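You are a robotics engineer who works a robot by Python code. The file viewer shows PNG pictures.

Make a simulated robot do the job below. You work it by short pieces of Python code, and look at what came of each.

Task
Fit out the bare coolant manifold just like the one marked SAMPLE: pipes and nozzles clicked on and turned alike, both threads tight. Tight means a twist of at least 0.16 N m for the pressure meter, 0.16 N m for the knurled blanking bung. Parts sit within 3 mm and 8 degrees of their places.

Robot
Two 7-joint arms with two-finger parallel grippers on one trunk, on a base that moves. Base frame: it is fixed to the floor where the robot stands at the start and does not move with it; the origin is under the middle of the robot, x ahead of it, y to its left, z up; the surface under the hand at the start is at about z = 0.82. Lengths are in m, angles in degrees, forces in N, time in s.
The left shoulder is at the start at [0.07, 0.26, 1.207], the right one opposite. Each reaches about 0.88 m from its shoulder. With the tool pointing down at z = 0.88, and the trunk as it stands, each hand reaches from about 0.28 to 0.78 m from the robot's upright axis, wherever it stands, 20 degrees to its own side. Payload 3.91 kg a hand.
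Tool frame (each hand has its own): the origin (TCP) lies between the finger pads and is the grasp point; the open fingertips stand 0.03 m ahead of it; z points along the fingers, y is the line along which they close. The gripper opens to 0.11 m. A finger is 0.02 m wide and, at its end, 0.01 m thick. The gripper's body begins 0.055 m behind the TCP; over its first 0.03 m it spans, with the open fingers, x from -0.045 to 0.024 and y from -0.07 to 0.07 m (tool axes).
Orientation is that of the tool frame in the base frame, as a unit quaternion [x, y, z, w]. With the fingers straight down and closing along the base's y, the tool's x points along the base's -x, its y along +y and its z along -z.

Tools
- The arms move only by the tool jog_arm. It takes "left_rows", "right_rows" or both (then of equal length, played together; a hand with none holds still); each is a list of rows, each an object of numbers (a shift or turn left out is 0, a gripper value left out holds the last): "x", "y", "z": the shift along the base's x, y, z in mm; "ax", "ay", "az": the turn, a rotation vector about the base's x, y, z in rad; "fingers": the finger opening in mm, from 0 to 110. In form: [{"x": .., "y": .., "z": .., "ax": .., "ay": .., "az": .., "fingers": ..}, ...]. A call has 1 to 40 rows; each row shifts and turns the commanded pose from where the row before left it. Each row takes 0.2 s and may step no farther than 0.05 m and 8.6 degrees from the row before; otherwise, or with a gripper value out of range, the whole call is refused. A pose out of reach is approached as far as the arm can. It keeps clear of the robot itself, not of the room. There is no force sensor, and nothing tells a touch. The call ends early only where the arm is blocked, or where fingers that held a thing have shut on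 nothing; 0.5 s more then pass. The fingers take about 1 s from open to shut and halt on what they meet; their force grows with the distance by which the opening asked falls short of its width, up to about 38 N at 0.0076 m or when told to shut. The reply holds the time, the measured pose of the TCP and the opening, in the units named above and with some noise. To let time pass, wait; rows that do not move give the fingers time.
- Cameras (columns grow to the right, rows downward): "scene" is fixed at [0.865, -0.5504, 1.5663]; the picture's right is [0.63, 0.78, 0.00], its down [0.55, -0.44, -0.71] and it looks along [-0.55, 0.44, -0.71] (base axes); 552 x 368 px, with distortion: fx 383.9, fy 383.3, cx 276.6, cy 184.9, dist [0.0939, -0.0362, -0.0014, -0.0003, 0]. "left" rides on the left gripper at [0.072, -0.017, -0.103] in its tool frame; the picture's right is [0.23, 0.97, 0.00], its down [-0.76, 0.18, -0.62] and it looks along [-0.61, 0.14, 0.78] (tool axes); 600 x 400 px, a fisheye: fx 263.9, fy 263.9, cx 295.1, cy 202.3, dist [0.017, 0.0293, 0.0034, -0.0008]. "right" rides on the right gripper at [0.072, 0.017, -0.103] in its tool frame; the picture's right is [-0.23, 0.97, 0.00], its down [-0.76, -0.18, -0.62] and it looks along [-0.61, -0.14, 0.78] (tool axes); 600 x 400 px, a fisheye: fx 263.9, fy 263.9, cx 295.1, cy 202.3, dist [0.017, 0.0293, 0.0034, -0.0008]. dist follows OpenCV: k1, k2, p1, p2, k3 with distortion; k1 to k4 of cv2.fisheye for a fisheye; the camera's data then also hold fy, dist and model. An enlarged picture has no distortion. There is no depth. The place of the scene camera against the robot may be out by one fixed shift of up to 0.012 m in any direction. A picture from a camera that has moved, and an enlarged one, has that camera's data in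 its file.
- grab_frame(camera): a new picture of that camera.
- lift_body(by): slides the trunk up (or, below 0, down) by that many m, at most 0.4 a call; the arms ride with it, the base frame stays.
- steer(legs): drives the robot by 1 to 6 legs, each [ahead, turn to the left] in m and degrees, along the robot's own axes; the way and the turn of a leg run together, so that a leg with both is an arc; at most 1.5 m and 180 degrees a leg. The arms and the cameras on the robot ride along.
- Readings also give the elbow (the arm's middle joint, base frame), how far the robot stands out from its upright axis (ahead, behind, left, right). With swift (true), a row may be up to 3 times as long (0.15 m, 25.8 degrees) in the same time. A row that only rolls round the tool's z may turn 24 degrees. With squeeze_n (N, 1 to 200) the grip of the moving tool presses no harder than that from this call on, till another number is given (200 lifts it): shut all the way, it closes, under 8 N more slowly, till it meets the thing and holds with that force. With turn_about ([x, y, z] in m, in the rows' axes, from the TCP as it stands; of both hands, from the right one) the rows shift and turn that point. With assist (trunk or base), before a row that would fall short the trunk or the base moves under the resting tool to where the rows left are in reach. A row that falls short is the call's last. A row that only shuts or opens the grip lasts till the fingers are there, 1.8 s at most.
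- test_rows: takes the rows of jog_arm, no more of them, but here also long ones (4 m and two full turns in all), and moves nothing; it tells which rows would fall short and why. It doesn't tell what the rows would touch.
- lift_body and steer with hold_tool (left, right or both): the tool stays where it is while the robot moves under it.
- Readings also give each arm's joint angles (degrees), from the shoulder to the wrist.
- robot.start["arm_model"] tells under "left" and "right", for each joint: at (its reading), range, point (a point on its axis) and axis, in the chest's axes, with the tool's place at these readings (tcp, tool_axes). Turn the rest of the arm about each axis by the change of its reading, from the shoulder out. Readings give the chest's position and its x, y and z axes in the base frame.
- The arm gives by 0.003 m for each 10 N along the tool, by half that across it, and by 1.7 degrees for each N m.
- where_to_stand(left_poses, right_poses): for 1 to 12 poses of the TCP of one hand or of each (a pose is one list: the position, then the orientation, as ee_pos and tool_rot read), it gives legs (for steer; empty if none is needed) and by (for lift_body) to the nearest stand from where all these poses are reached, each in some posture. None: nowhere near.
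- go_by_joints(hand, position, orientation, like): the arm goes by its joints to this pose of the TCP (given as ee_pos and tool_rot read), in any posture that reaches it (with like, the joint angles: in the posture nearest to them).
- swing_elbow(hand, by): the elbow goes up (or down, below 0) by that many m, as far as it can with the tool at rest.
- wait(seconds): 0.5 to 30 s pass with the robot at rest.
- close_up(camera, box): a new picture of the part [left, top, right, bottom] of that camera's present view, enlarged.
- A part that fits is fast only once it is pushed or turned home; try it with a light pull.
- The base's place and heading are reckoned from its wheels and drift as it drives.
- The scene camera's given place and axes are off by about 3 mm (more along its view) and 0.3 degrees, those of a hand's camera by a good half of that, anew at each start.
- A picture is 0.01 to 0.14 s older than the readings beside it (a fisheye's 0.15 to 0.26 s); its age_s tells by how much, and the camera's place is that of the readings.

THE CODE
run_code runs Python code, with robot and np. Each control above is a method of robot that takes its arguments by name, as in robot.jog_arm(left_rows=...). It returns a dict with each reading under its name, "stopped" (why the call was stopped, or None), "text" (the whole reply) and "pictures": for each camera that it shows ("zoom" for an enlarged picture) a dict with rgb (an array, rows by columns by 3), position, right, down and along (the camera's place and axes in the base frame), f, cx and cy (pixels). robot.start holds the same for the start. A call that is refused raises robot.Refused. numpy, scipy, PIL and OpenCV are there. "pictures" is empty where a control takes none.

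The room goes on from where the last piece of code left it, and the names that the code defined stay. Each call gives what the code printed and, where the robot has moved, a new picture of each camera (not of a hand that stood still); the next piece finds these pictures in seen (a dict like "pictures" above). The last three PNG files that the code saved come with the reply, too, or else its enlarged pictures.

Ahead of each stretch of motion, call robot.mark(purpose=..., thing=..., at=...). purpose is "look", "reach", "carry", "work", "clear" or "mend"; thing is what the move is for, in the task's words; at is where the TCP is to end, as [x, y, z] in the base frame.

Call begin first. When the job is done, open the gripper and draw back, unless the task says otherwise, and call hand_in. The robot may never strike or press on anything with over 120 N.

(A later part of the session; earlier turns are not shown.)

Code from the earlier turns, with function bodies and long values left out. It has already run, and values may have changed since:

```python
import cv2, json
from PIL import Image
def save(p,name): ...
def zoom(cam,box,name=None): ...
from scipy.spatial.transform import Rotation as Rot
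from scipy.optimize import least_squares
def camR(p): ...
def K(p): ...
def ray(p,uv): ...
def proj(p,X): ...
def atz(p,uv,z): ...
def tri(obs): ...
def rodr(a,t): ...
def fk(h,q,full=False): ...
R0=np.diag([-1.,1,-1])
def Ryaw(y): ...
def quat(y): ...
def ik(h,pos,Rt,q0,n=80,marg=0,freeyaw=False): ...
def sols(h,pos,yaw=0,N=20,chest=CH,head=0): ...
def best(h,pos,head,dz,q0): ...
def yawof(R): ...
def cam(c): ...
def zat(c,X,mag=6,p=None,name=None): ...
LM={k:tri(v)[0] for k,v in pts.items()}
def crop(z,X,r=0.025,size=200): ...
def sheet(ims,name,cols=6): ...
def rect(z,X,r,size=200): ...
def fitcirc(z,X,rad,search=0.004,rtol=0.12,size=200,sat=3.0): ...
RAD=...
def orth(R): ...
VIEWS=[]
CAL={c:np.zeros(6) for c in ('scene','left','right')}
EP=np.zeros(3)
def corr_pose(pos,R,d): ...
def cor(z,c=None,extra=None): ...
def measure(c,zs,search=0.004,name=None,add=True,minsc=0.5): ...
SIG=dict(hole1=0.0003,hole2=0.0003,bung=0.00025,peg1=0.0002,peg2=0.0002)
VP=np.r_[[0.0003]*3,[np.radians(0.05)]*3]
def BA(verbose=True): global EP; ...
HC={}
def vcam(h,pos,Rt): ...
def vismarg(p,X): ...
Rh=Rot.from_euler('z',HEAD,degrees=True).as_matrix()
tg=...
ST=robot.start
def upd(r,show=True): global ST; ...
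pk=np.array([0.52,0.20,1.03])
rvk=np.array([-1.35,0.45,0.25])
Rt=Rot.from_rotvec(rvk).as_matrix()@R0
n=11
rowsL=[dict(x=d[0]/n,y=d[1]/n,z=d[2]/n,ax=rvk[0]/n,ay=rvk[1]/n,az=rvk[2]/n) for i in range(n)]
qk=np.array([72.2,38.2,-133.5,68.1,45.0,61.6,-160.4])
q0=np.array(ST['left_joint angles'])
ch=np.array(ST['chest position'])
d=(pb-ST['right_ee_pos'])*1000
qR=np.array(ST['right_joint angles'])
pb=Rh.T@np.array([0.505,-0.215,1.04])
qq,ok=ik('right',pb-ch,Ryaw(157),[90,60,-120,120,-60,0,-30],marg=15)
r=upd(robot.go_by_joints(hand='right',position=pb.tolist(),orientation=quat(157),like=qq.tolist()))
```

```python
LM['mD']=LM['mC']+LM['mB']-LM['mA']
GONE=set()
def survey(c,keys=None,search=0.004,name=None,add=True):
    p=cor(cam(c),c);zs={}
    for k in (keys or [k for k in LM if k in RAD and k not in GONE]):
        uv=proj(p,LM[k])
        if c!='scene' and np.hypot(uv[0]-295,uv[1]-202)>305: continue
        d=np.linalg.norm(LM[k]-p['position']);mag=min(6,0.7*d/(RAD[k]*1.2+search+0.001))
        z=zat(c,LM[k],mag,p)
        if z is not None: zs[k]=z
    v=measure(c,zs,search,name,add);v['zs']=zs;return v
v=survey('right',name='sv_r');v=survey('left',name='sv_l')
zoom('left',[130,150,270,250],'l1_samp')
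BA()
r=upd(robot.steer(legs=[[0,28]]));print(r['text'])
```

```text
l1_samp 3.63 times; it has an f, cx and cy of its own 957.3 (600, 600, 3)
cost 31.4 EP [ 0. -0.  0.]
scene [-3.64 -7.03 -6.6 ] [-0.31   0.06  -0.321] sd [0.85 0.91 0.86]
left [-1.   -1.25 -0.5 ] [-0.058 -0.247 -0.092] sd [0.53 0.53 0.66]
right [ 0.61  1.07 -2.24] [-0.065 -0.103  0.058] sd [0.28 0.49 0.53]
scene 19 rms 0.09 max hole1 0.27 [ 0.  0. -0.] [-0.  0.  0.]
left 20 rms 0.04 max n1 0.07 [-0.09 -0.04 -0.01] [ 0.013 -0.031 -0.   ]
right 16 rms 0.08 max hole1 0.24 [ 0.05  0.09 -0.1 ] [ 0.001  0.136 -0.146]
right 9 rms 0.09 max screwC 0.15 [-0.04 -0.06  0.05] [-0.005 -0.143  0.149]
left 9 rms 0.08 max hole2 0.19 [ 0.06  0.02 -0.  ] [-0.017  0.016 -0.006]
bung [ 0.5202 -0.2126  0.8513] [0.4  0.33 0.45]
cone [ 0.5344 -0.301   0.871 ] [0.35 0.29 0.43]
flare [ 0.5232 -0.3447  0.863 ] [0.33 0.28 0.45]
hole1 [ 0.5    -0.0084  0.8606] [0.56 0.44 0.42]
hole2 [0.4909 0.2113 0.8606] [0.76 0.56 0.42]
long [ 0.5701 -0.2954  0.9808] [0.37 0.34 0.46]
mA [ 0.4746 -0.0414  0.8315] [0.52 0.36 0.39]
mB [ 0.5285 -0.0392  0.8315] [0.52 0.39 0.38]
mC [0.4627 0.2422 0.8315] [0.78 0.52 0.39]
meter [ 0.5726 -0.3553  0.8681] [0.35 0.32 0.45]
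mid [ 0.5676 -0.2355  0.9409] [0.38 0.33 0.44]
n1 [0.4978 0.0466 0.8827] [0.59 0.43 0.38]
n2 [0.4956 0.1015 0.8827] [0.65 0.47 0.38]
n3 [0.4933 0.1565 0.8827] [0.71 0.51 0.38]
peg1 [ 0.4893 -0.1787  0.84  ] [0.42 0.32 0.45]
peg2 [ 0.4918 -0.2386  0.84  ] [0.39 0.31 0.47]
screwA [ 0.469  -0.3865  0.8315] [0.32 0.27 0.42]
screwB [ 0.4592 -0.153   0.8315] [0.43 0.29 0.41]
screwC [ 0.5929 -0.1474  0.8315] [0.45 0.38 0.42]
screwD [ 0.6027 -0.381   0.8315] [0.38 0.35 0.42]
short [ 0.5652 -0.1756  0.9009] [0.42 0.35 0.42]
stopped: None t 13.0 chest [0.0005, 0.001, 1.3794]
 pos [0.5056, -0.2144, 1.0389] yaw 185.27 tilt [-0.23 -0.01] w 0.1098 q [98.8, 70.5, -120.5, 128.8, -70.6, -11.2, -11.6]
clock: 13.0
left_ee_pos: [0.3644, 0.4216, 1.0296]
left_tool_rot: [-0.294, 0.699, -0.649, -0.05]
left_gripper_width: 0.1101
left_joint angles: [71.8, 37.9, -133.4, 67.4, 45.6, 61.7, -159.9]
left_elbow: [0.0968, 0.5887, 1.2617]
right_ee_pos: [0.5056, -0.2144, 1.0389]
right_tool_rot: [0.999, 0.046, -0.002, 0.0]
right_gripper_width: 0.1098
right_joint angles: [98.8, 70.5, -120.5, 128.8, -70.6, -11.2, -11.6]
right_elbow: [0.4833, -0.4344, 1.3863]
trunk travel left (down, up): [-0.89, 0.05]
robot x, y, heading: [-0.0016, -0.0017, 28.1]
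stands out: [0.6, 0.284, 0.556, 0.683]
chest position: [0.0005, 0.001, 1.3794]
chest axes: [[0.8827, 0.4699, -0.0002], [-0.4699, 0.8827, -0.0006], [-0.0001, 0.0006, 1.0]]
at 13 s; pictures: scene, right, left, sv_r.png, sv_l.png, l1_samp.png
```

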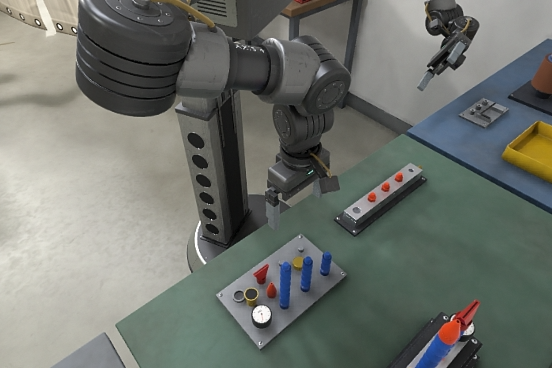

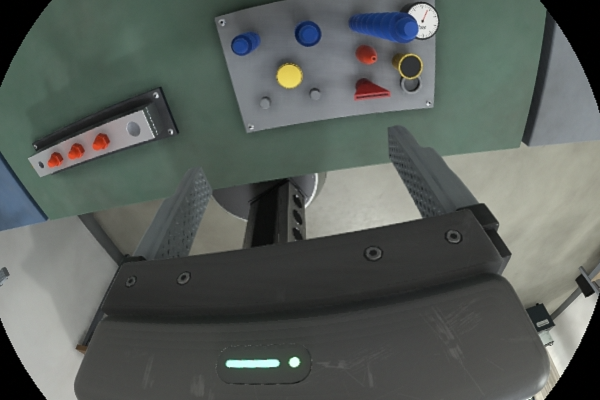

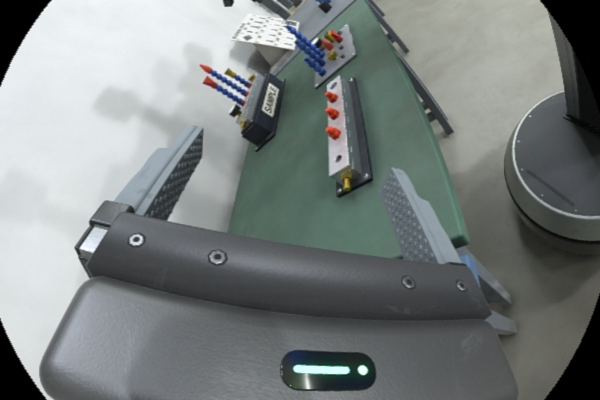

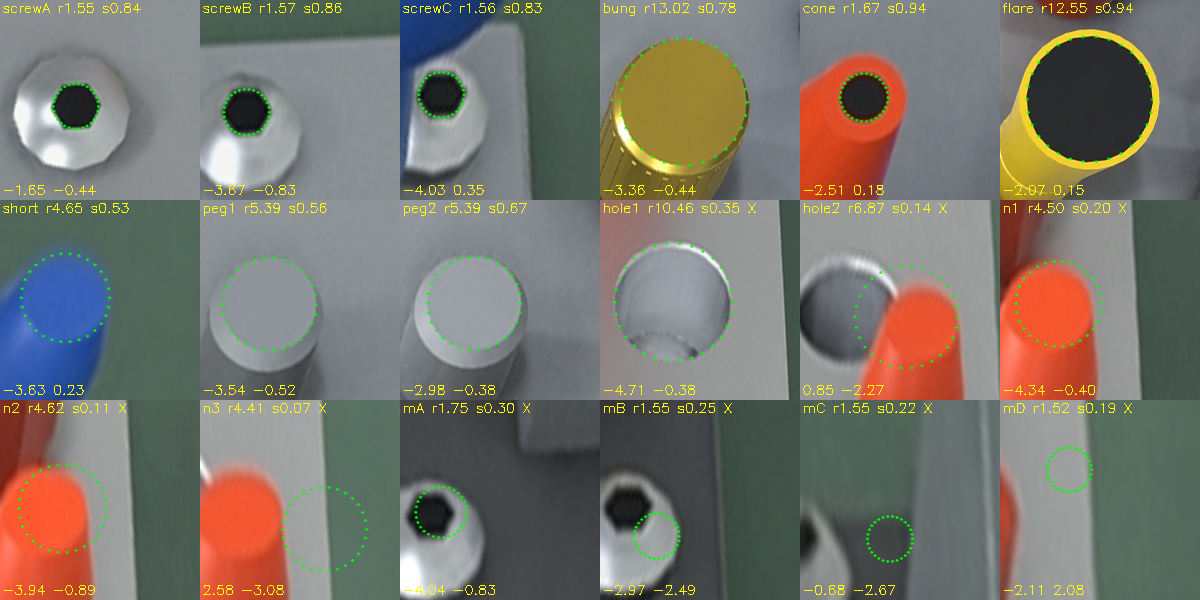

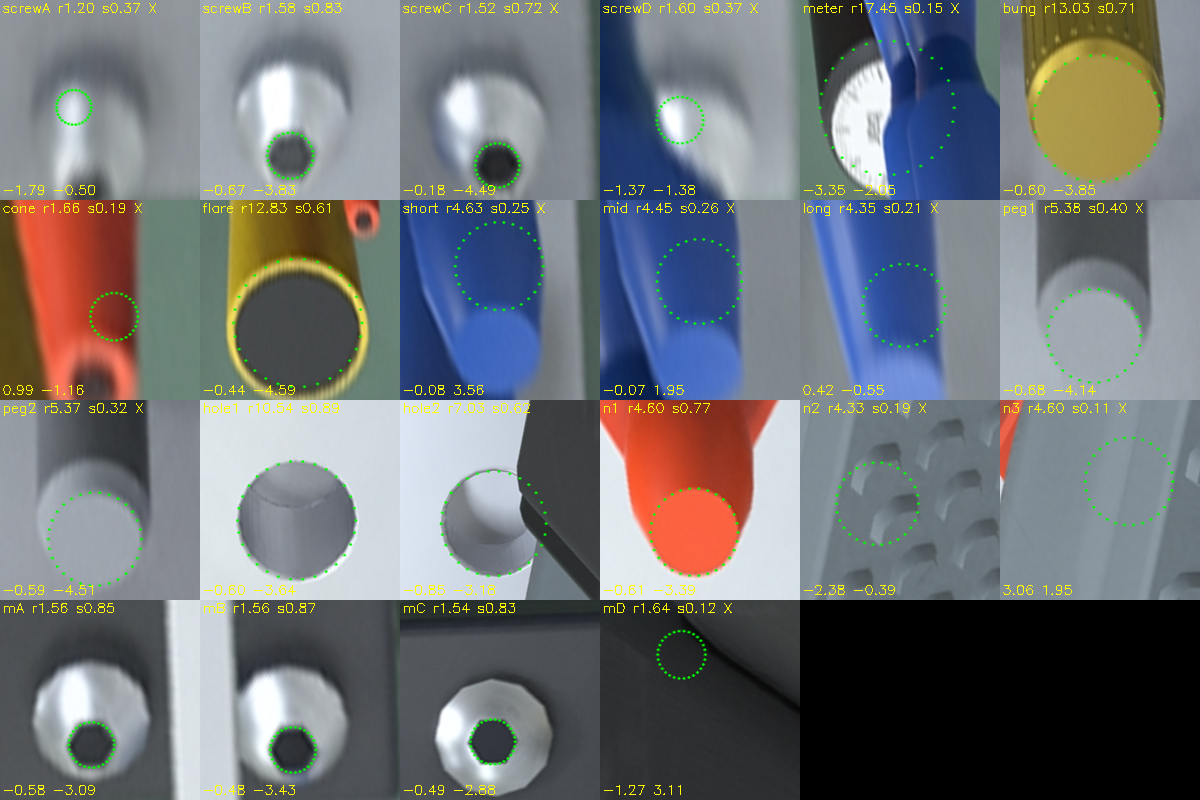

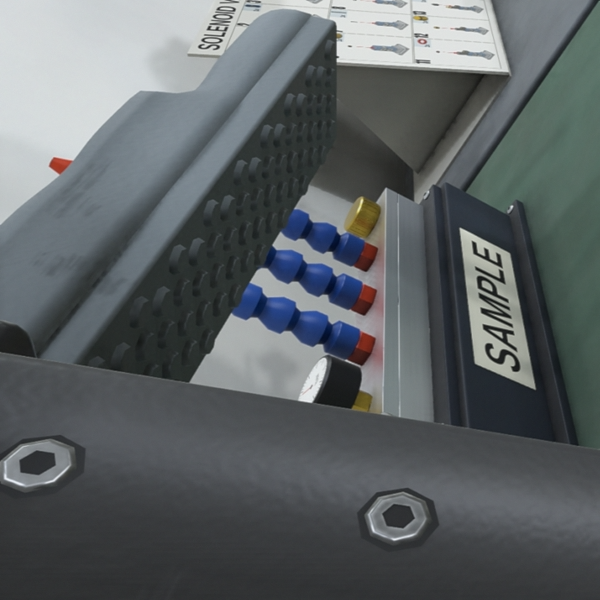

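```python
EPOCH=1;VP[:]=np.r_[[0.0005]*3,[np.radians(0.12)]*3]
def side(z,X,w,h,ppm=4):
    d=np.array(X)-z['position'];d[2]=0;d/=np.linalg.norm(d);rt=np.array([d[1],-d[0],0])
    W,H=int(w*1000*ppm),int(h*1000*ppm)
    gx,gz=np.meshgrid((np.arange(W)-W/2)/ppm/1000,-(np.arange(H)-H/2)/ppm/1000)
    P=np.array(X)+gx.ravel()[:,None]*rt+gz.ravel()[:,None]*[0,0,1]
    uv=proj(z,P).astype(np.float32).reshape(H,W,2)
    im=cv2.remap(z['rgb'],uv[...,0],uv[...,1],cv2.INTER_CUBIC)
    for zz in np.arange(np.ceil((X[2]-h/2)*200),(X[2]+h/2)*200):
        y=int(round(H/2-(zz/200-X[2])*1000*ppm));cv2.line(im,(0,y),(12 if zz%2==0 else 6,y),(255,0,255))
        if zz%2==0: cv2.putText(im,'%d'%(zz*5),(14,y+4),0,0.4,(255,0,255));cv2.drawMarker(im,(W//2,y),(0,255,0),0,5)
    return im
def sidev(c,X,w,h,ppm=4):
    p=cor(cam(c),c);d=np.linalg.norm(np.array(X)-p['position'])
    z=zat(c,X,min(6,(1.3 if c!='scene' else 0.8)*d/max(w,h)),p);return side(cor(z),X,w,h,ppm),cor(z)
v=survey('right',search=0.007,name='sv_r');BA(False)
v=survey('left',search=0.007,name='sv_l');BA()
im,zs_=sidev('left',[0.83,-0.22,1.0],0.26,0.28,3);Image.fromarray(im).save('samp.png')
```

```text
cost 23.6 EP [ 0.001   0.0021 -0.0018]
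scene [-3.51 -6.8  -5.22] [-0.299  0.16  -0.266] sd [1.3  0.98 1.25]
left [-1.17 -1.46 -0.12] [-0.068 -0.201 -0.076] sd [0.72 0.72 0.87]
right [ 0.51  0.23 -0.76] [-0.055 -0.111  0.035] sd [0.4  0.59 0.66]
cost 35.1 EP [-0.0002  0.0014  0.0007]
scene [-2.15 -7.14 -5.18] [-0.298  0.047 -0.385] sd [1.08 0.91 1.15]
left [-1.07 -1.47  0.05] [-0.074 -0.166 -0.079] sd [0.66 0.67 0.83]
right [ 0.25  0.37 -0.59] [-0.047 -0.072 -0.008] sd [0.37 0.56 0.61]
scene 19 rms 0.09 max hole1 0.26 [-0. -0. -0.] [-0.  0.  0.]
left 20 rms 0.05 max bung 0.09 [-0.09 -0.13 -0.15] [ 0.005 -0.096 -0.027]
right 16 rms 0.10 max hole1 0.25 [ 0.13  0.47 -0.58] [-0.02   0.189 -0.074]
right 9 rms 0.06 max screwC 0.1 [ 0.25  0.14 -0.73] [ 0.015 -0.235  0.189]
left 9 rms 0.11 max hole2 0.21 [ 0.2   0.3  -0.26] [-0.03  -0.045 -0.028]
right 20 rms 0.07 max hole1 0.23 [-0.37 -0.59  1.28] [-0.011  0.021 -0.118]
left 14 rms 0.14 max bung 0.32 [-0.17 -0.25  0.41] [-0.002  0.081  0.027]
bung [ 0.5203 -0.2107  0.8508] [0.66 0.53 0.55]
cone [ 0.5346 -0.2992  0.8706] [0.7  0.55 0.55]
flare [ 0.5234 -0.3428  0.8626] [0.73 0.57 0.55]
hole1 [ 0.5    -0.0066  0.8602] [0.64 0.53 0.53]
hole2 [0.4906 0.2129 0.8602] [0.76 0.62 0.53]
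long [ 0.5703 -0.2936  0.9803] [0.68 0.55 0.56]
mA [ 0.4745 -0.0397  0.831 ] [0.63 0.5  0.52]
mB [ 0.5284 -0.0374  0.8311] [0.63 0.5  0.52]
mC [0.4624 0.2438 0.8311] [0.78 0.6  0.52]
mD [0.5162 0.246  0.8311] [0.78 0.61 0.52]
meter [ 0.5729 -0.3534  0.8677] [0.74 0.58 0.56]
mid [ 0.5677 -0.2337  0.9403] [0.64 0.53 0.55]
n1 [0.4977 0.0483 0.8824] [0.64 0.52 0.51]
n2 [0.4953 0.1032 0.8824] [0.67 0.54 0.51]
n3 [0.493  0.1581 0.8824] [0.7  0.57 0.51]
peg1 [ 0.4894 -0.177   0.8394] [0.64 0.51 0.55]
peg2 [ 0.492  -0.2369  0.8396] [0.67 0.53 0.57]
screwA [ 0.4694 -0.3847  0.8311] [0.77 0.61 0.54]
screwB [ 0.4593 -0.1513  0.8311] [0.64 0.5  0.54]
screwC [ 0.5929 -0.1456  0.8311] [0.64 0.52 0.54]
screwD [ 0.6029 -0.379   0.8311] [0.79 0.61 0.54]
short [ 0.5652 -0.1738  0.9005] [0.63 0.51 0.54]
at 13 s; pictures: sv_r.png, sv_l.png, samp.png
```

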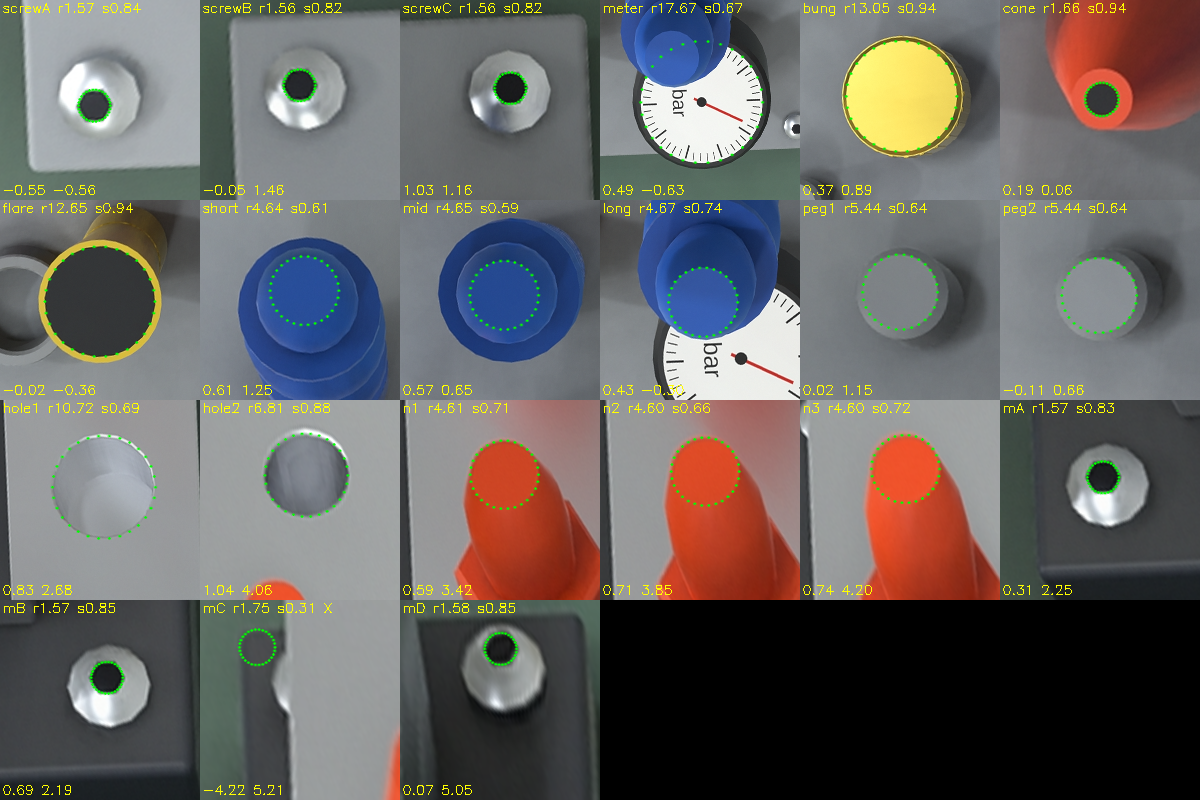

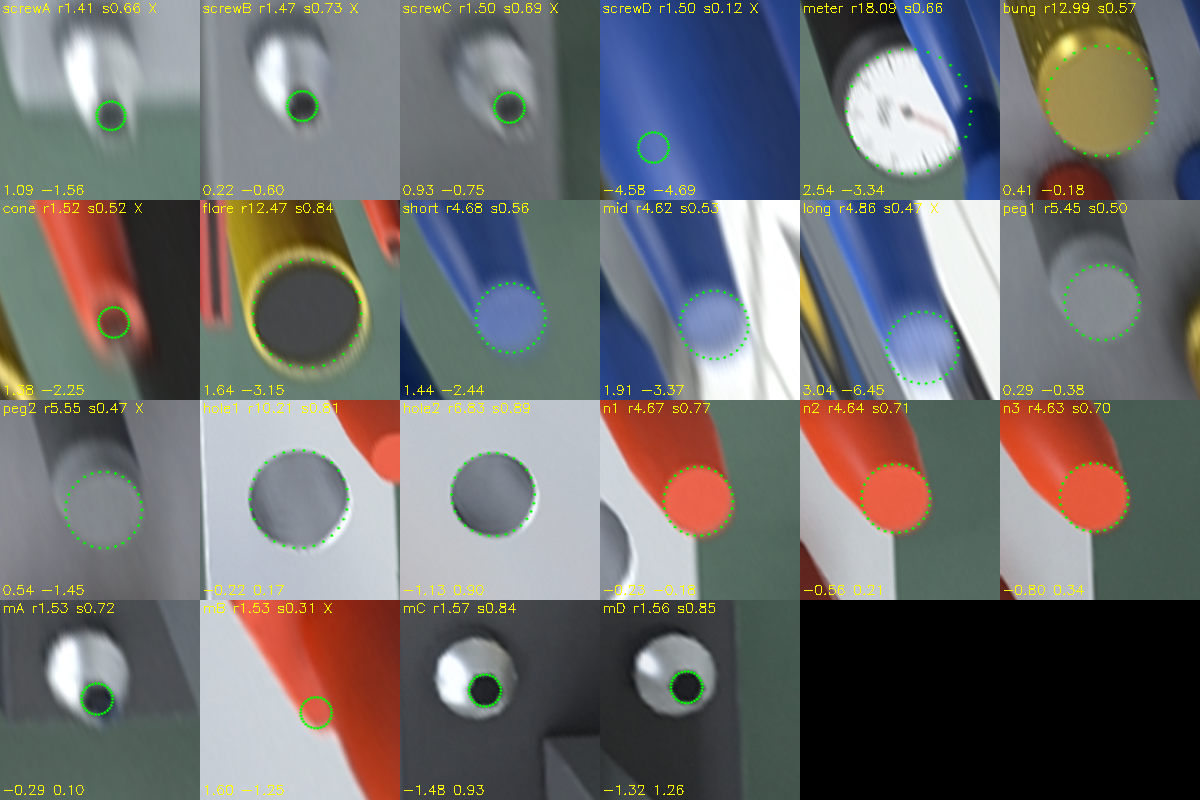

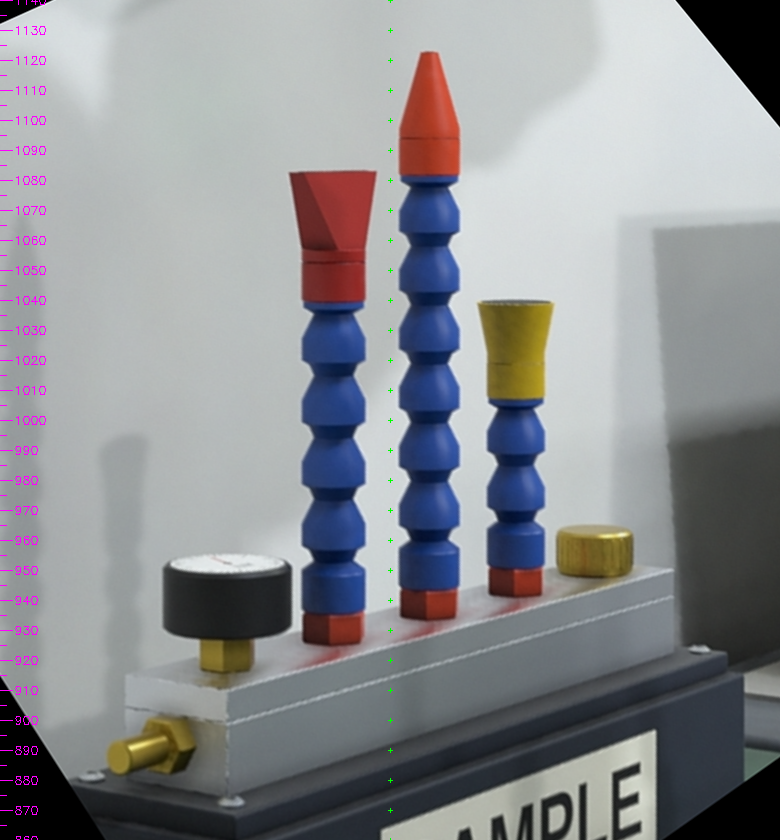

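```python
ims=[]
for X in ([0.829,-0.133,0.95],[0.831,-0.188,0.95],[0.837,-0.353,0.95],[0.831,-0.188,1.06]):
    ims.append(sidev('left',X,0.06,0.08,5)[0])
for k in ('bung','meter','short','n3'):
    ims.append(sidev('left',np.r_[LM[k][:2],0.865],0.06,0.08,5)[0])
sheet(ims,'s1.png',4)
ims=[]
for vi,k in ((3,'bung'),(4,'bung'),(3,'cone'),(3,'flare')):
    z=cor(VIEWS[vi]['zs'][k],extra=VIEWS[vi]['d']);z['position']=z['position']+[EP[0],EP[1],0];ims.append(side(z,np.r_[LM[k][:2],0.85],0.06,0.08,5))
for k in ('bung','meter','flare','short'):
    ims.append(sidev('scene',np.r_[LM[k][:2],0.865],0.06,0.08,5)[0])
sheet(ims,'s2.png',4)
```

```text
at 13 s; pictures: s1.png, s2.png
```

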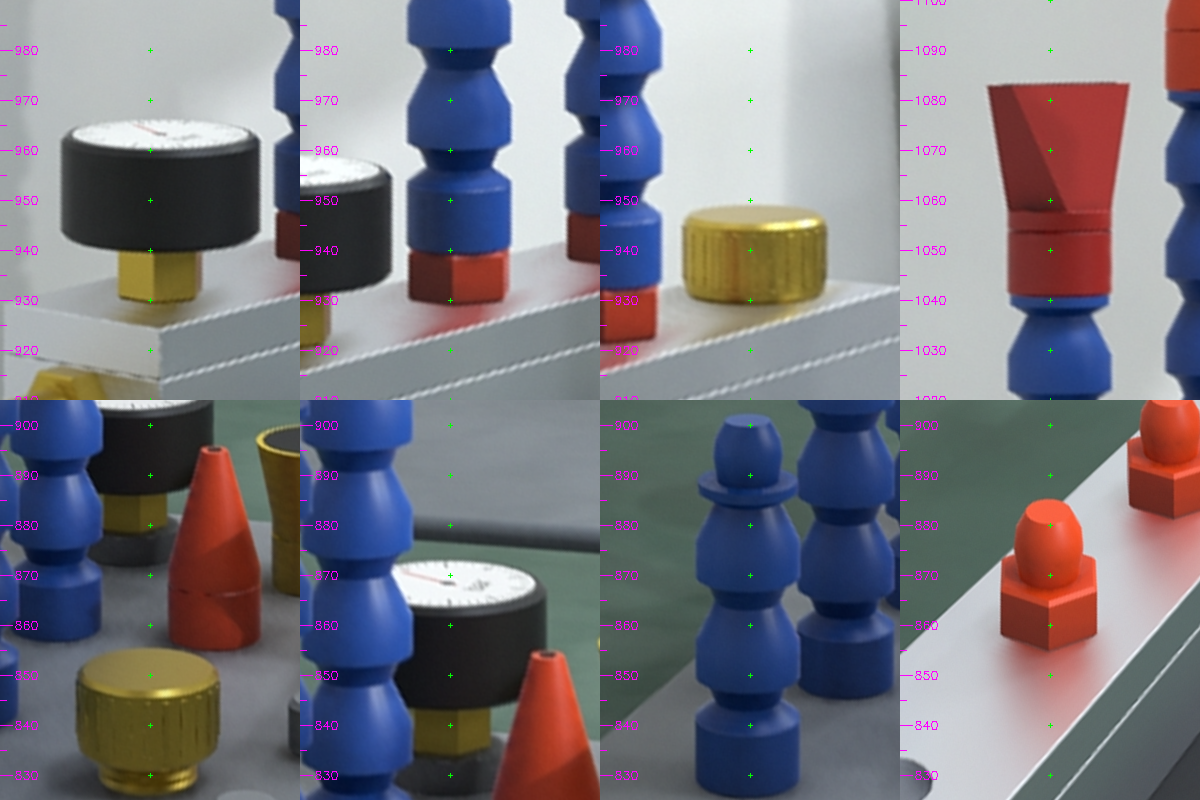

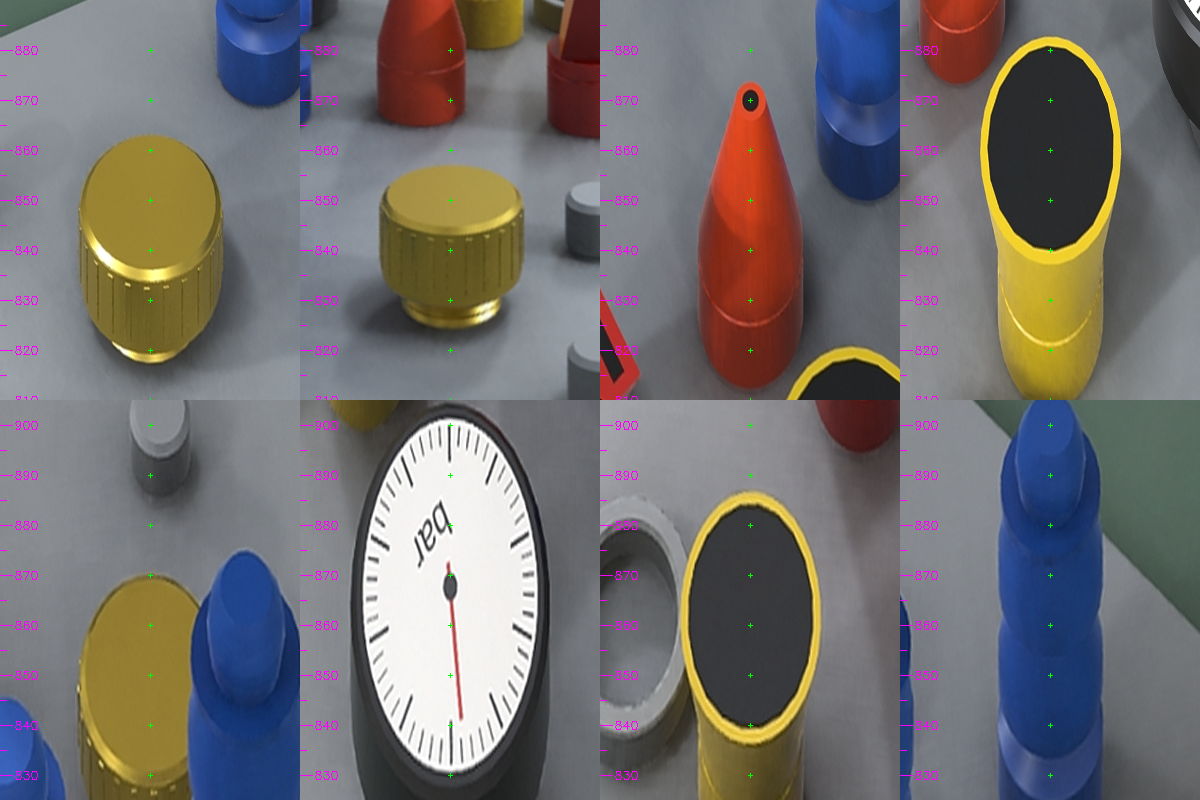

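```python
MNT=[]
def logm(r,p):
    Rt=Rot.from_quat(r['right_tool_rot']).as_matrix()
    MNT.append(np.r_[Rt.T@(p['position']-r['right_ee_pos']),Rot.from_matrix(HC['right'][1].T@Rt.T@orth(camR(p))).as_rotvec()])
logm(robot.start,robot.start['pictures']['right']);logm(ST,cam('right'));print(np.array(MNT)*1000)
def mount():
    m=np.mean(MNT,0);return corr_pose(m[:3],HC['right'][1]@Rot.from_rotvec(m[3:]).as_matrix(),CAL['right'])
def intool(z):
    pos,R=mount();o=dict(z);o.update(position=pos,right=R[:,0],down=R[:,1],along=R[:,2]);return o
def plane(z,O,U,V,W,H,ppm):
    gx,gy=np.meshgrid((np.arange(W)-W/2)/ppm/1000,(np.arange(H)-H/2)/ppm/1000)
    P=np.array(O)+gx.ravel()[:,None]*np.array(U)+gy.ravel()[:,None]*np.array(V)
    uv=proj(z,P).astype(np.float32).reshape(H,W,2)
    return cv2.remap(z['rgb'],uv[...,0],uv[...,1],cv2.INTER_CUBIC)
def fingers(name):
    p=intool(cam('right'));ims=[];w=ST['right_gripper_width']/2
    for s in (-1,1):
        z=intool(zat('right',[0,s*w,0.015],3,p))
        im=plane(z,[0,s*w,0.015],[1,0,0],[0,0,1],400,500,10)
        for x in (-10,0,10):
            for zz in (0,10,20,30): cv2.drawMarker(im,(200+x*10,250+(zz-15)*10),(255,0,0),0,8)
        ims.append(im)
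    sheet(ims,name)
fingers('fing.png');print(mount())
```

```text
[[  74.9345   17.1502 -102.3       1.4606    2.0212   -1.7318]
 [  71.7572   17.6885 -105.4908    1.8641    1.4856   -0.4151]]
(array([ 0.0734,  0.0177, -0.1046]), array([[-0.2286, -0.7616, -0.6065],
       [ 0.9735, -0.1786, -0.1427],
       [ 0.0004, -0.623 ,  0.7822]]))
at 13 s; pictures: fing.png
```

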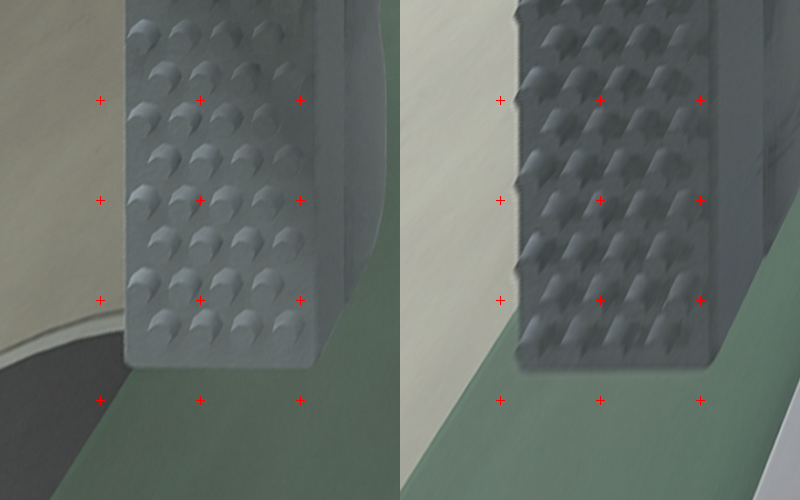

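```python
print(seen.keys(),[ (k,v['position']) for k,v in seen.items()],cam('right')['position'])
print(ST['right_ee_pos'],ST['pictures'].keys())
for i in range(3):
    r=upd(robot.wait(seconds=0.5));p=cam('right');print(p['position'],p['along'],r['left_ee_pos'],cam('left')['position'],r['robot x, y, heading']);logm(r,p)
print(np.array(MNT)*1000)
```

```text
dict_keys(['scene', 'right', 'left']) [('scene', array([ 0.865 , -0.5504,  1.5663])), ('right', array([ 0.5791, -0.2254,  1.1441])), ('left', array([0.282 , 0.4932, 1.0936]))] [ 0.5791 -0.2254  1.1441]
[0.5056, -0.2144, 1.0389] dict_keys([])
stopped: None t 13.5 chest [0.0007, 0.0005, 1.3794]
 pos [0.5056, -0.2149, 1.0387] yaw 185.27 tilt [-0.23 -0.01] w 0.1098 q [98.8, 70.5, -120.5, 128.8, -70.6, -11.2, -11.6]
[ 0.5783 -0.2252  1.144 ] [-0.6196  0.086  -0.7802] [0.3646, 0.4211, 1.0297] [0.2822 0.4928 1.0937] [-0.0017, -0.0017, 28.1]
stopped: None t 14.0 chest [0.0001, -0.0003, 1.3797]
 pos [0.5061, -0.2149, 1.0396] yaw 185.27 tilt [-0.23 -0.01] w 0.1098 q [98.8, 70.5, -120.5, 128.8, -70.6, -11.2, -11.6]
[ 0.5785 -0.2254  1.1439] [-0.6197  0.0861 -0.7802] [0.366, 0.4214, 1.03] [0.282  0.4922 1.0928] [-0.0017, -0.0017, 28.1]
stopped: None t 14.5 chest [0.0001, -0.0004, 1.3797]
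 pos [0.5061, -0.2149, 1.0396] yaw 185.27 tilt [-0.23 -0.01] w 0.1098 q [98.8, 70.5, -120.5, 128.8, -70.6, -11.2, -11.6]
[ 0.5785 -0.2254  1.1439] [-0.6197  0.0861 -0.7802] [0.366, 0.4214, 1.03] [0.282  0.4922 1.0929] [-0.0017, -0.0017, 28.1]
[[  74.9345   17.1502 -102.3       1.4606    2.0212   -1.7318]
 [  71.7572   17.6885 -105.4908    1.8641    1.4856   -0.4151]
 [  71.0245   16.9179 -105.5877    1.5492    0.607    -1.4497]
 [  70.7114   17.0897 -104.5865    1.4654    0.5175   -1.6431]
 [  70.7114   17.0897 -104.5865    1.4921    0.5486   -1.7381]]
at 14 s; pictures: scene
```

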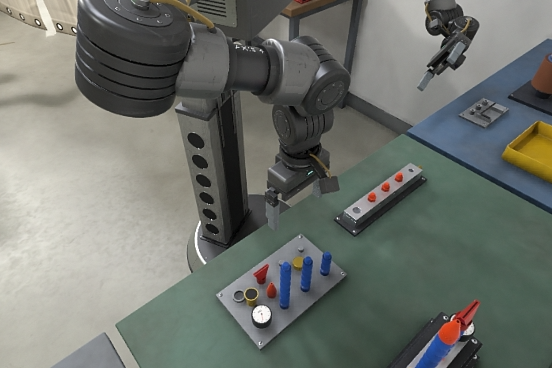

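```python
MR=mount()[1].copy();MP=np.array([0.0723,0.0178,-0.103])
def mount(): return MP,MR
def locate(v,use=None,pr=True):
    ks=[k for k in v['obs'] if (use is None or k in use)];Lm=np.array([LM[k] for k in ks]).reshape(-1,3);D=np.array([v['obs'][k] for k in ks]).reshape(-1,3);sg=np.array([SIG.get(k,0.0001) for k in ks])
    def res(d):
        pos,R=corr_pose(v['pos'],v['R'],CAL[v['cam']]+d);r=(np.cross(Lm-pos,D@R.T)/sg[:,None]).ravel()
        return np.r_[np.sign(r)*np.sqrt(8*(np.sqrt(1+r*r/4)-1)),d/VP]
    s=least_squares(res,np.zeros(6),x_scale=0.001);v['d']=s.x
    pos,R=corr_pose(v['pos'],v['R'],CAL[v['cam']]+s.x);e=np.linalg.norm(np.cross(Lm-pos,D@R.T),axis=1)*1000
    Rt=R@MR.T;pt=pos-Rt@MP;v['tool']=(pt,Rt)
    if pr:
        print('loc',dict(zip(ks,e.round(2).tolist())),'d',(s.x[:3]*1000).round(2),np.degrees(s.x[3:]).round(2))
        if v['cam']=='right': print(' tool by camera',pt,'yaw %.2f'%(yawof(Rt)%360),'tilt',np.degrees(Rt[:2,2]).round(2),'minus reading',((pt-ST['right_ee_pos'])*1000).round(2),'minus cmd',((pt-CMD)*1000).round(2))
    return pt,Rt
VP[:]=np.r_[[0.0008]*3,[np.radians(0.12)]*3]
CMD=np.array([0.505,-0.215,1.04]);YAW=185.0
def jog(rows,**kw):
    global CMD,YAW
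    r=robot.jog_arm(right_rows=rows,**kw)
    CMD=CMD+np.array([sum(w.get(a,0) for w in rows) for a in 'xyz'])/1000;YAW+=np.degrees(sum(w.get('az',0) for w in rows))
    upd(r);print(' cmd',CMD,round(YAW,1))
    extra=[l for l in r['text'].split('\n') if l.split(':')[0] not in robot.start]
    if extra: print(' !',extra)
    return r
def mkrows(P,fing=None):
    rows=[]
    for i,d in enumerate(np.diff(P,axis=0)):
        w=dict(x=float(d[0]*1000),y=float(d[1]*1000),z=float(d[2]*1000),az=float(np.radians(d[3])))
        if fing is not None: w['fingers']=float(fing)
        rows.append(w)
    return rows
def line(d,dyaw=0,step=0.03,fing=None,n=None,tilt=None):
    d=np.array(d,float);n=n or max(1,int(np.ceil(max(np.linalg.norm(d)/step,abs(dyaw)/8.4)*1.3)))
    s=np.linspace(0,1,n+1);s=0.5*s+0.5*(0.5-0.5*np.cos(np.pi*s))
    rows=mkrows(np.outer(s,np.r_[d,dyaw]),fing)
    if tilt is not None:
        for w in rows: w['ax']=float(tilt[0]/n);w['ay']=float(tilt[1]/n)
    return rows
BA(False)
pt,Rt=locate(VIEWS[5])
tgt=LM['bung']+[0,0,0.05]
rows=line(tgt-pt,0,0.04,48);print(robot.test_rows(right_rows=rows+[dict(z=-33),dict(z=80),dict(x=-20,y=204,az=np.radians(160)),dict(z=-50)])['text'])
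robot.mark(purpose='reach',thing='knurled blanking bung',at=(LM['bung']+[0,0,0.0175]).tolist())
jog(rows)
v=survey('right',name='sv_r');pt,Rt=locate(v);print(tgt)
fingers('fing.png')
```

```text
cost 29.7 EP [-0.0004  0.0016  0.0002]
scene [-2.14 -7.26 -5.28] [-0.302  0.038 -0.366] sd [1.33 1.08 1.52]
left [-0.87 -1.34  0.17] [-0.062 -0.164 -0.094] sd [0.83 0.85 1.01]
right [ 0.28  0.46 -0.62] [-0.046 -0.067 -0.007] sd [0.54 0.73 0.8 ]
loc {'screwA': 0.02, 'screwB': 0.0, 'screwC': 0.04, 'meter': 0.02, 'bung': 0.07, 'cone': 0.03, 'flare': 0.04, 'short': 0.06, 'mid': 0.02, 'long': 0.03, 'peg1': 0.11, 'peg2': 0.06, 'hole1': 0.23, 'hole2': 0.03, 'n1': 0.04, 'n2': 0.06, 'n3': 0.03, 'mA': 0.02, 'mB': 0.03, 'mD': 0.02} d [-0.38 -0.63  1.47] [-0.02  0.02 -0.1 ]
 tool by camera [ 0.5047 -0.2143  1.0406] yaw 185.34 tilt [-0.24 -0.02] minus reading [-1.44  0.61  1.03] minus cmd [-0.34  0.71  0.63]
every row is in reach
stopped: None t 15.9 chest [0.0001, -0.0006, 1.3798]
 pos [0.5208, -0.2116, 0.8997] yaw 185.04 tilt [-0.24  0.22] w 0.0477 q [77.8, 61.7, -124.5, 109.2, -47.7, -18.8, -25.3]
 cmd [ 0.5204 -0.2115  0.9   ] 185.0
 ! ["right joints allow a turn about the tool's z of: [200.0, -150.0]"]
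loc {'screwA': 0.03, 'screwC': 0.07, 'screwD': 0.06, 'meter': 0.07, 'cone': 0.08, 'flare': 0.03, 'short': 0.05, 'mid': 0.04, 'hole1': 0.06, 'n1': 0.04, 'n2': 0.04, 'mA': 0.05, 'mB': 0.05} d [-0.81 -0.53  0.37] [-0.06  0.07 -0.04]
 tool by camera [ 0.5195 -0.2103  0.9004] yaw 185.21 tilt [-0.35  0.12] minus reading [-1.26  1.27  0.74] minus cmd [-0.88  1.16  0.44]
[ 0.5201 -0.2108  0.9006]
at 16 s; pictures: scene, right, sv_r.png, fing.png
```

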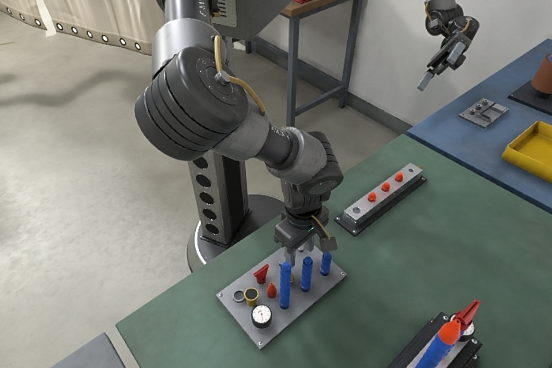

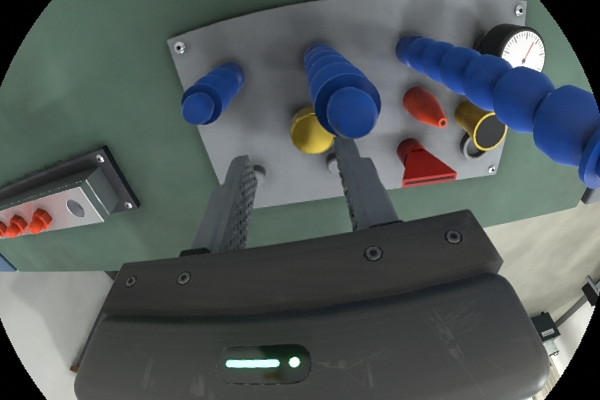

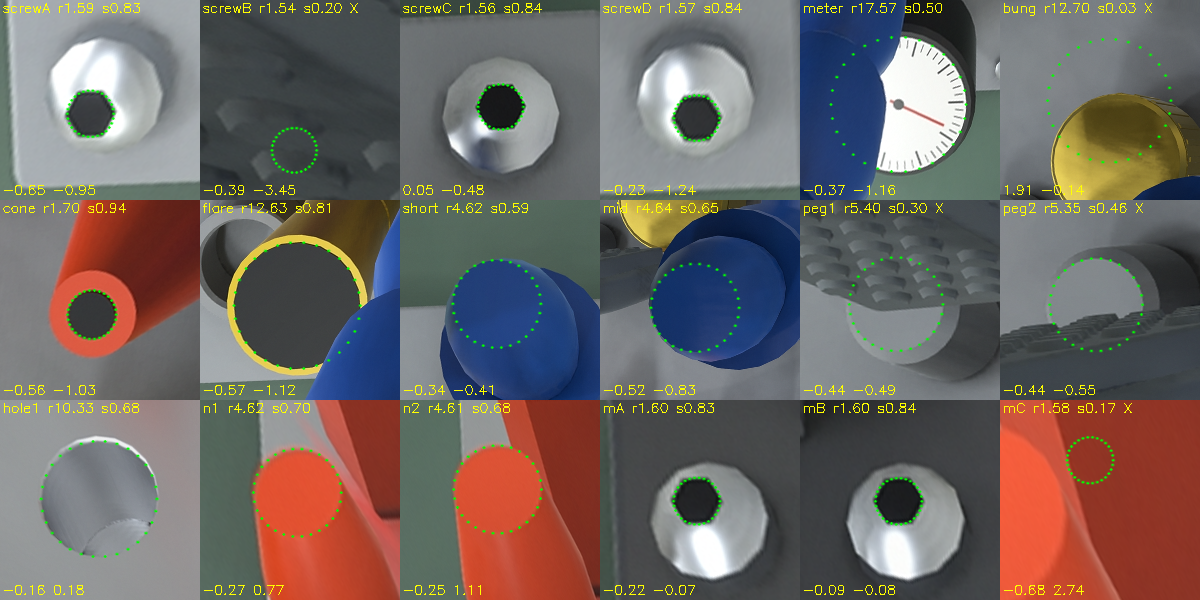

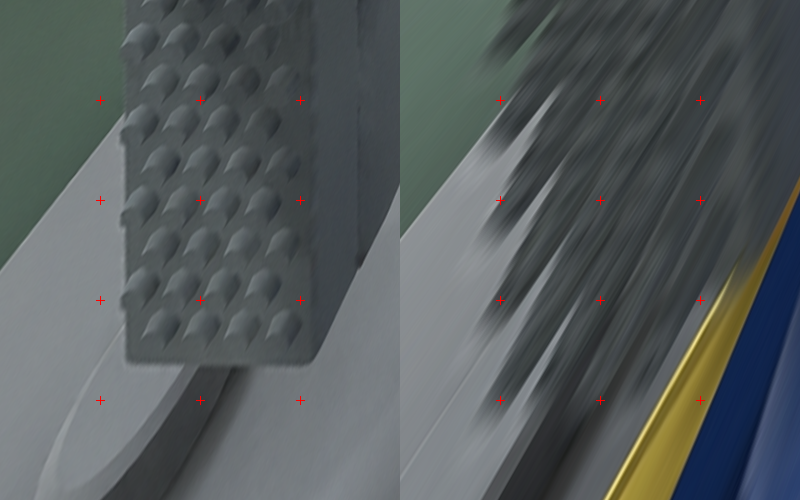

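```python
ims=[]
for c in ('left','scene'):
    ims.append(sidev(c,np.r_[LM['bung'][:2],0.865],0.12,0.12,5)[0])
sheet(ims,'s1.png')
z=zat('right',LM['bung'],3,name='zb')
zc=cor(z,extra=v['d']);im=rect(zc,LM['bung'],0.04,600);cv2.drawMarker(im,(300,300),(0,255,0));Image.fromarray(im).save('zb2.png')
print(ST['text'])
```

```text
clock: 15.9
left_ee_pos: [0.366, 0.4212, 1.0301]
left_tool_rot: [-0.293, 0.701, -0.648, -0.051]
left_gripper_width: 0.1101
left_joint angles: [71.8, 37.9, -133.4, 67.3, 45.6, 61.7, -159.9]
left_elbow: [0.0968, 0.5887, 1.2617]
right_ee_pos: [0.5208, -0.2116, 0.8997]
right_tool_rot: [0.999, 0.044, -0.002, -0.002]
right_gripper_width: 0.0477
right_joint angles: [77.8, 61.7, -124.5, 109.2, -47.7, -18.8, -25.3]
right_elbow: [0.5047, -0.3882, 1.3223]
right joints allow a turn about the tool's z of: [200.0, -150.0]
trunk travel left (down, up): [-0.89, 0.05]
robot x, y, heading: [-0.0017, -0.0017, 28.1]
stands out: [0.599, 0.284, 0.555, 0.662]
chest position: [0.0001, -0.0006, 1.3798]
chest axes: [[0.8828, 0.4697, -0.0001], [-0.4697, 0.8828, 0.0003], [0.0002, -0.0002, 1.0]]
at 16 s; pictures: s1.png, zb.png, zb2.png
```

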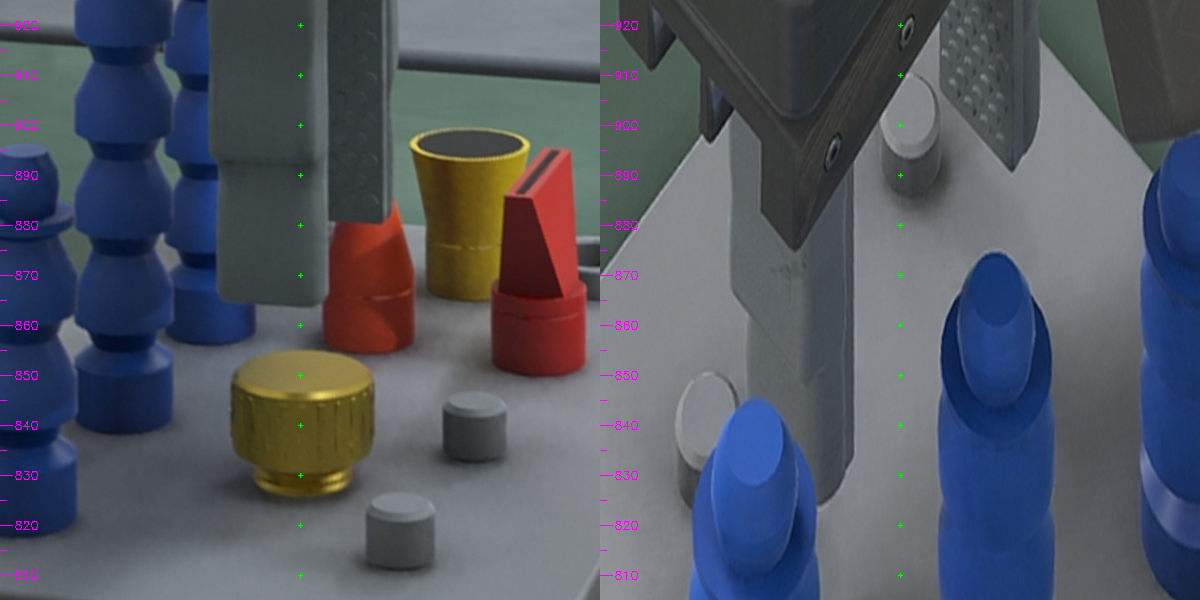

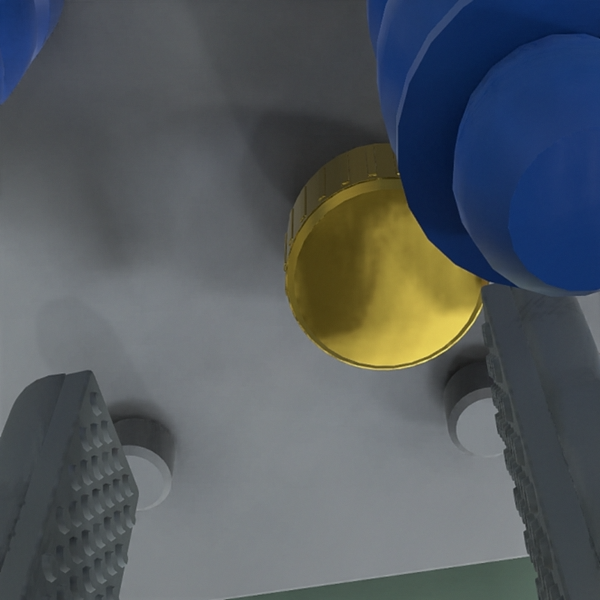

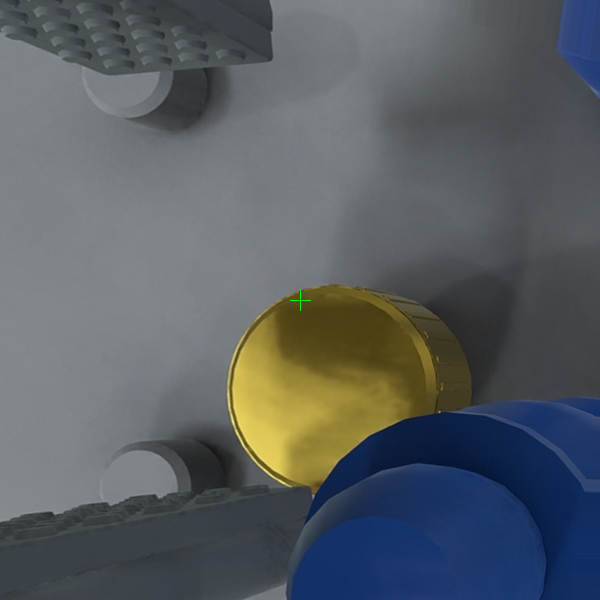

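```python
for c in ('scene','left','right'): print(c,cam(c)['age_s'])
z=zoom('scene',[250,230,340,310],'a')
z=zat('left',LM['bung'],5,name='b')
z=zat('right',LM['bung'],2,name='c')
```

```text
scene 0.028
left 0.256
right 0.157
a 4.70 times; it has an f, cx and cy of its own 1803.6 (372, 552, 3)
at 16 s; pictures: a.png, b.png, c.png
```

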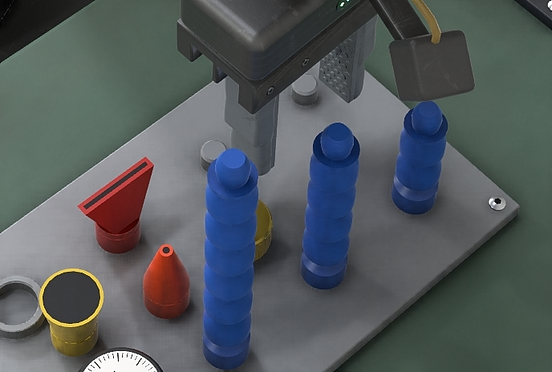

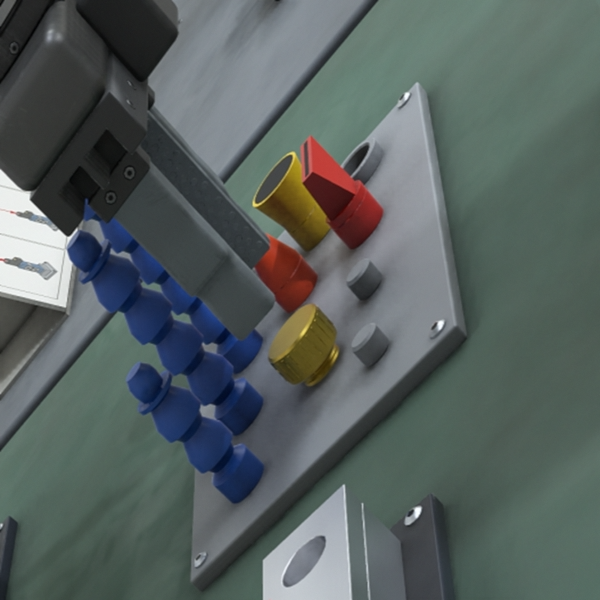

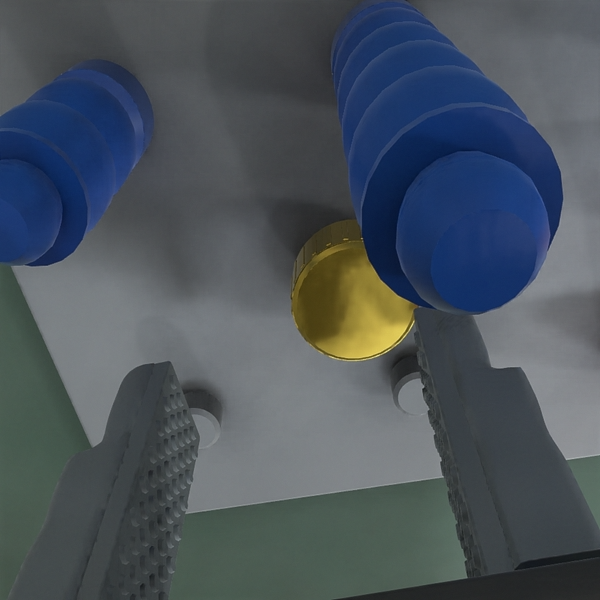

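```python
upd(robot.wait(seconds=1.0))
z=zoom('scene',[230,240,330,330],'a')
z=zat('left',LM['bung']+[0.01,-0.04,0],5,name='b')
save(cam('right'),'c.png')
```

```text
stopped: None t 16.9 chest [0.0002, -0.0003, 1.3798]
 pos [0.5208, -0.2114, 0.9002] yaw 185.04 tilt [-0.13  0.34] w 0.0477 q [77.8, 61.8, -124.4, 109.3, -47.7, -18.9, -25.2]
a 4.20 times; it has an f, cx and cy of its own 1611.4 (372, 552, 3)
at 17 s; pictures: scene, a.png, b.png, c.png
```

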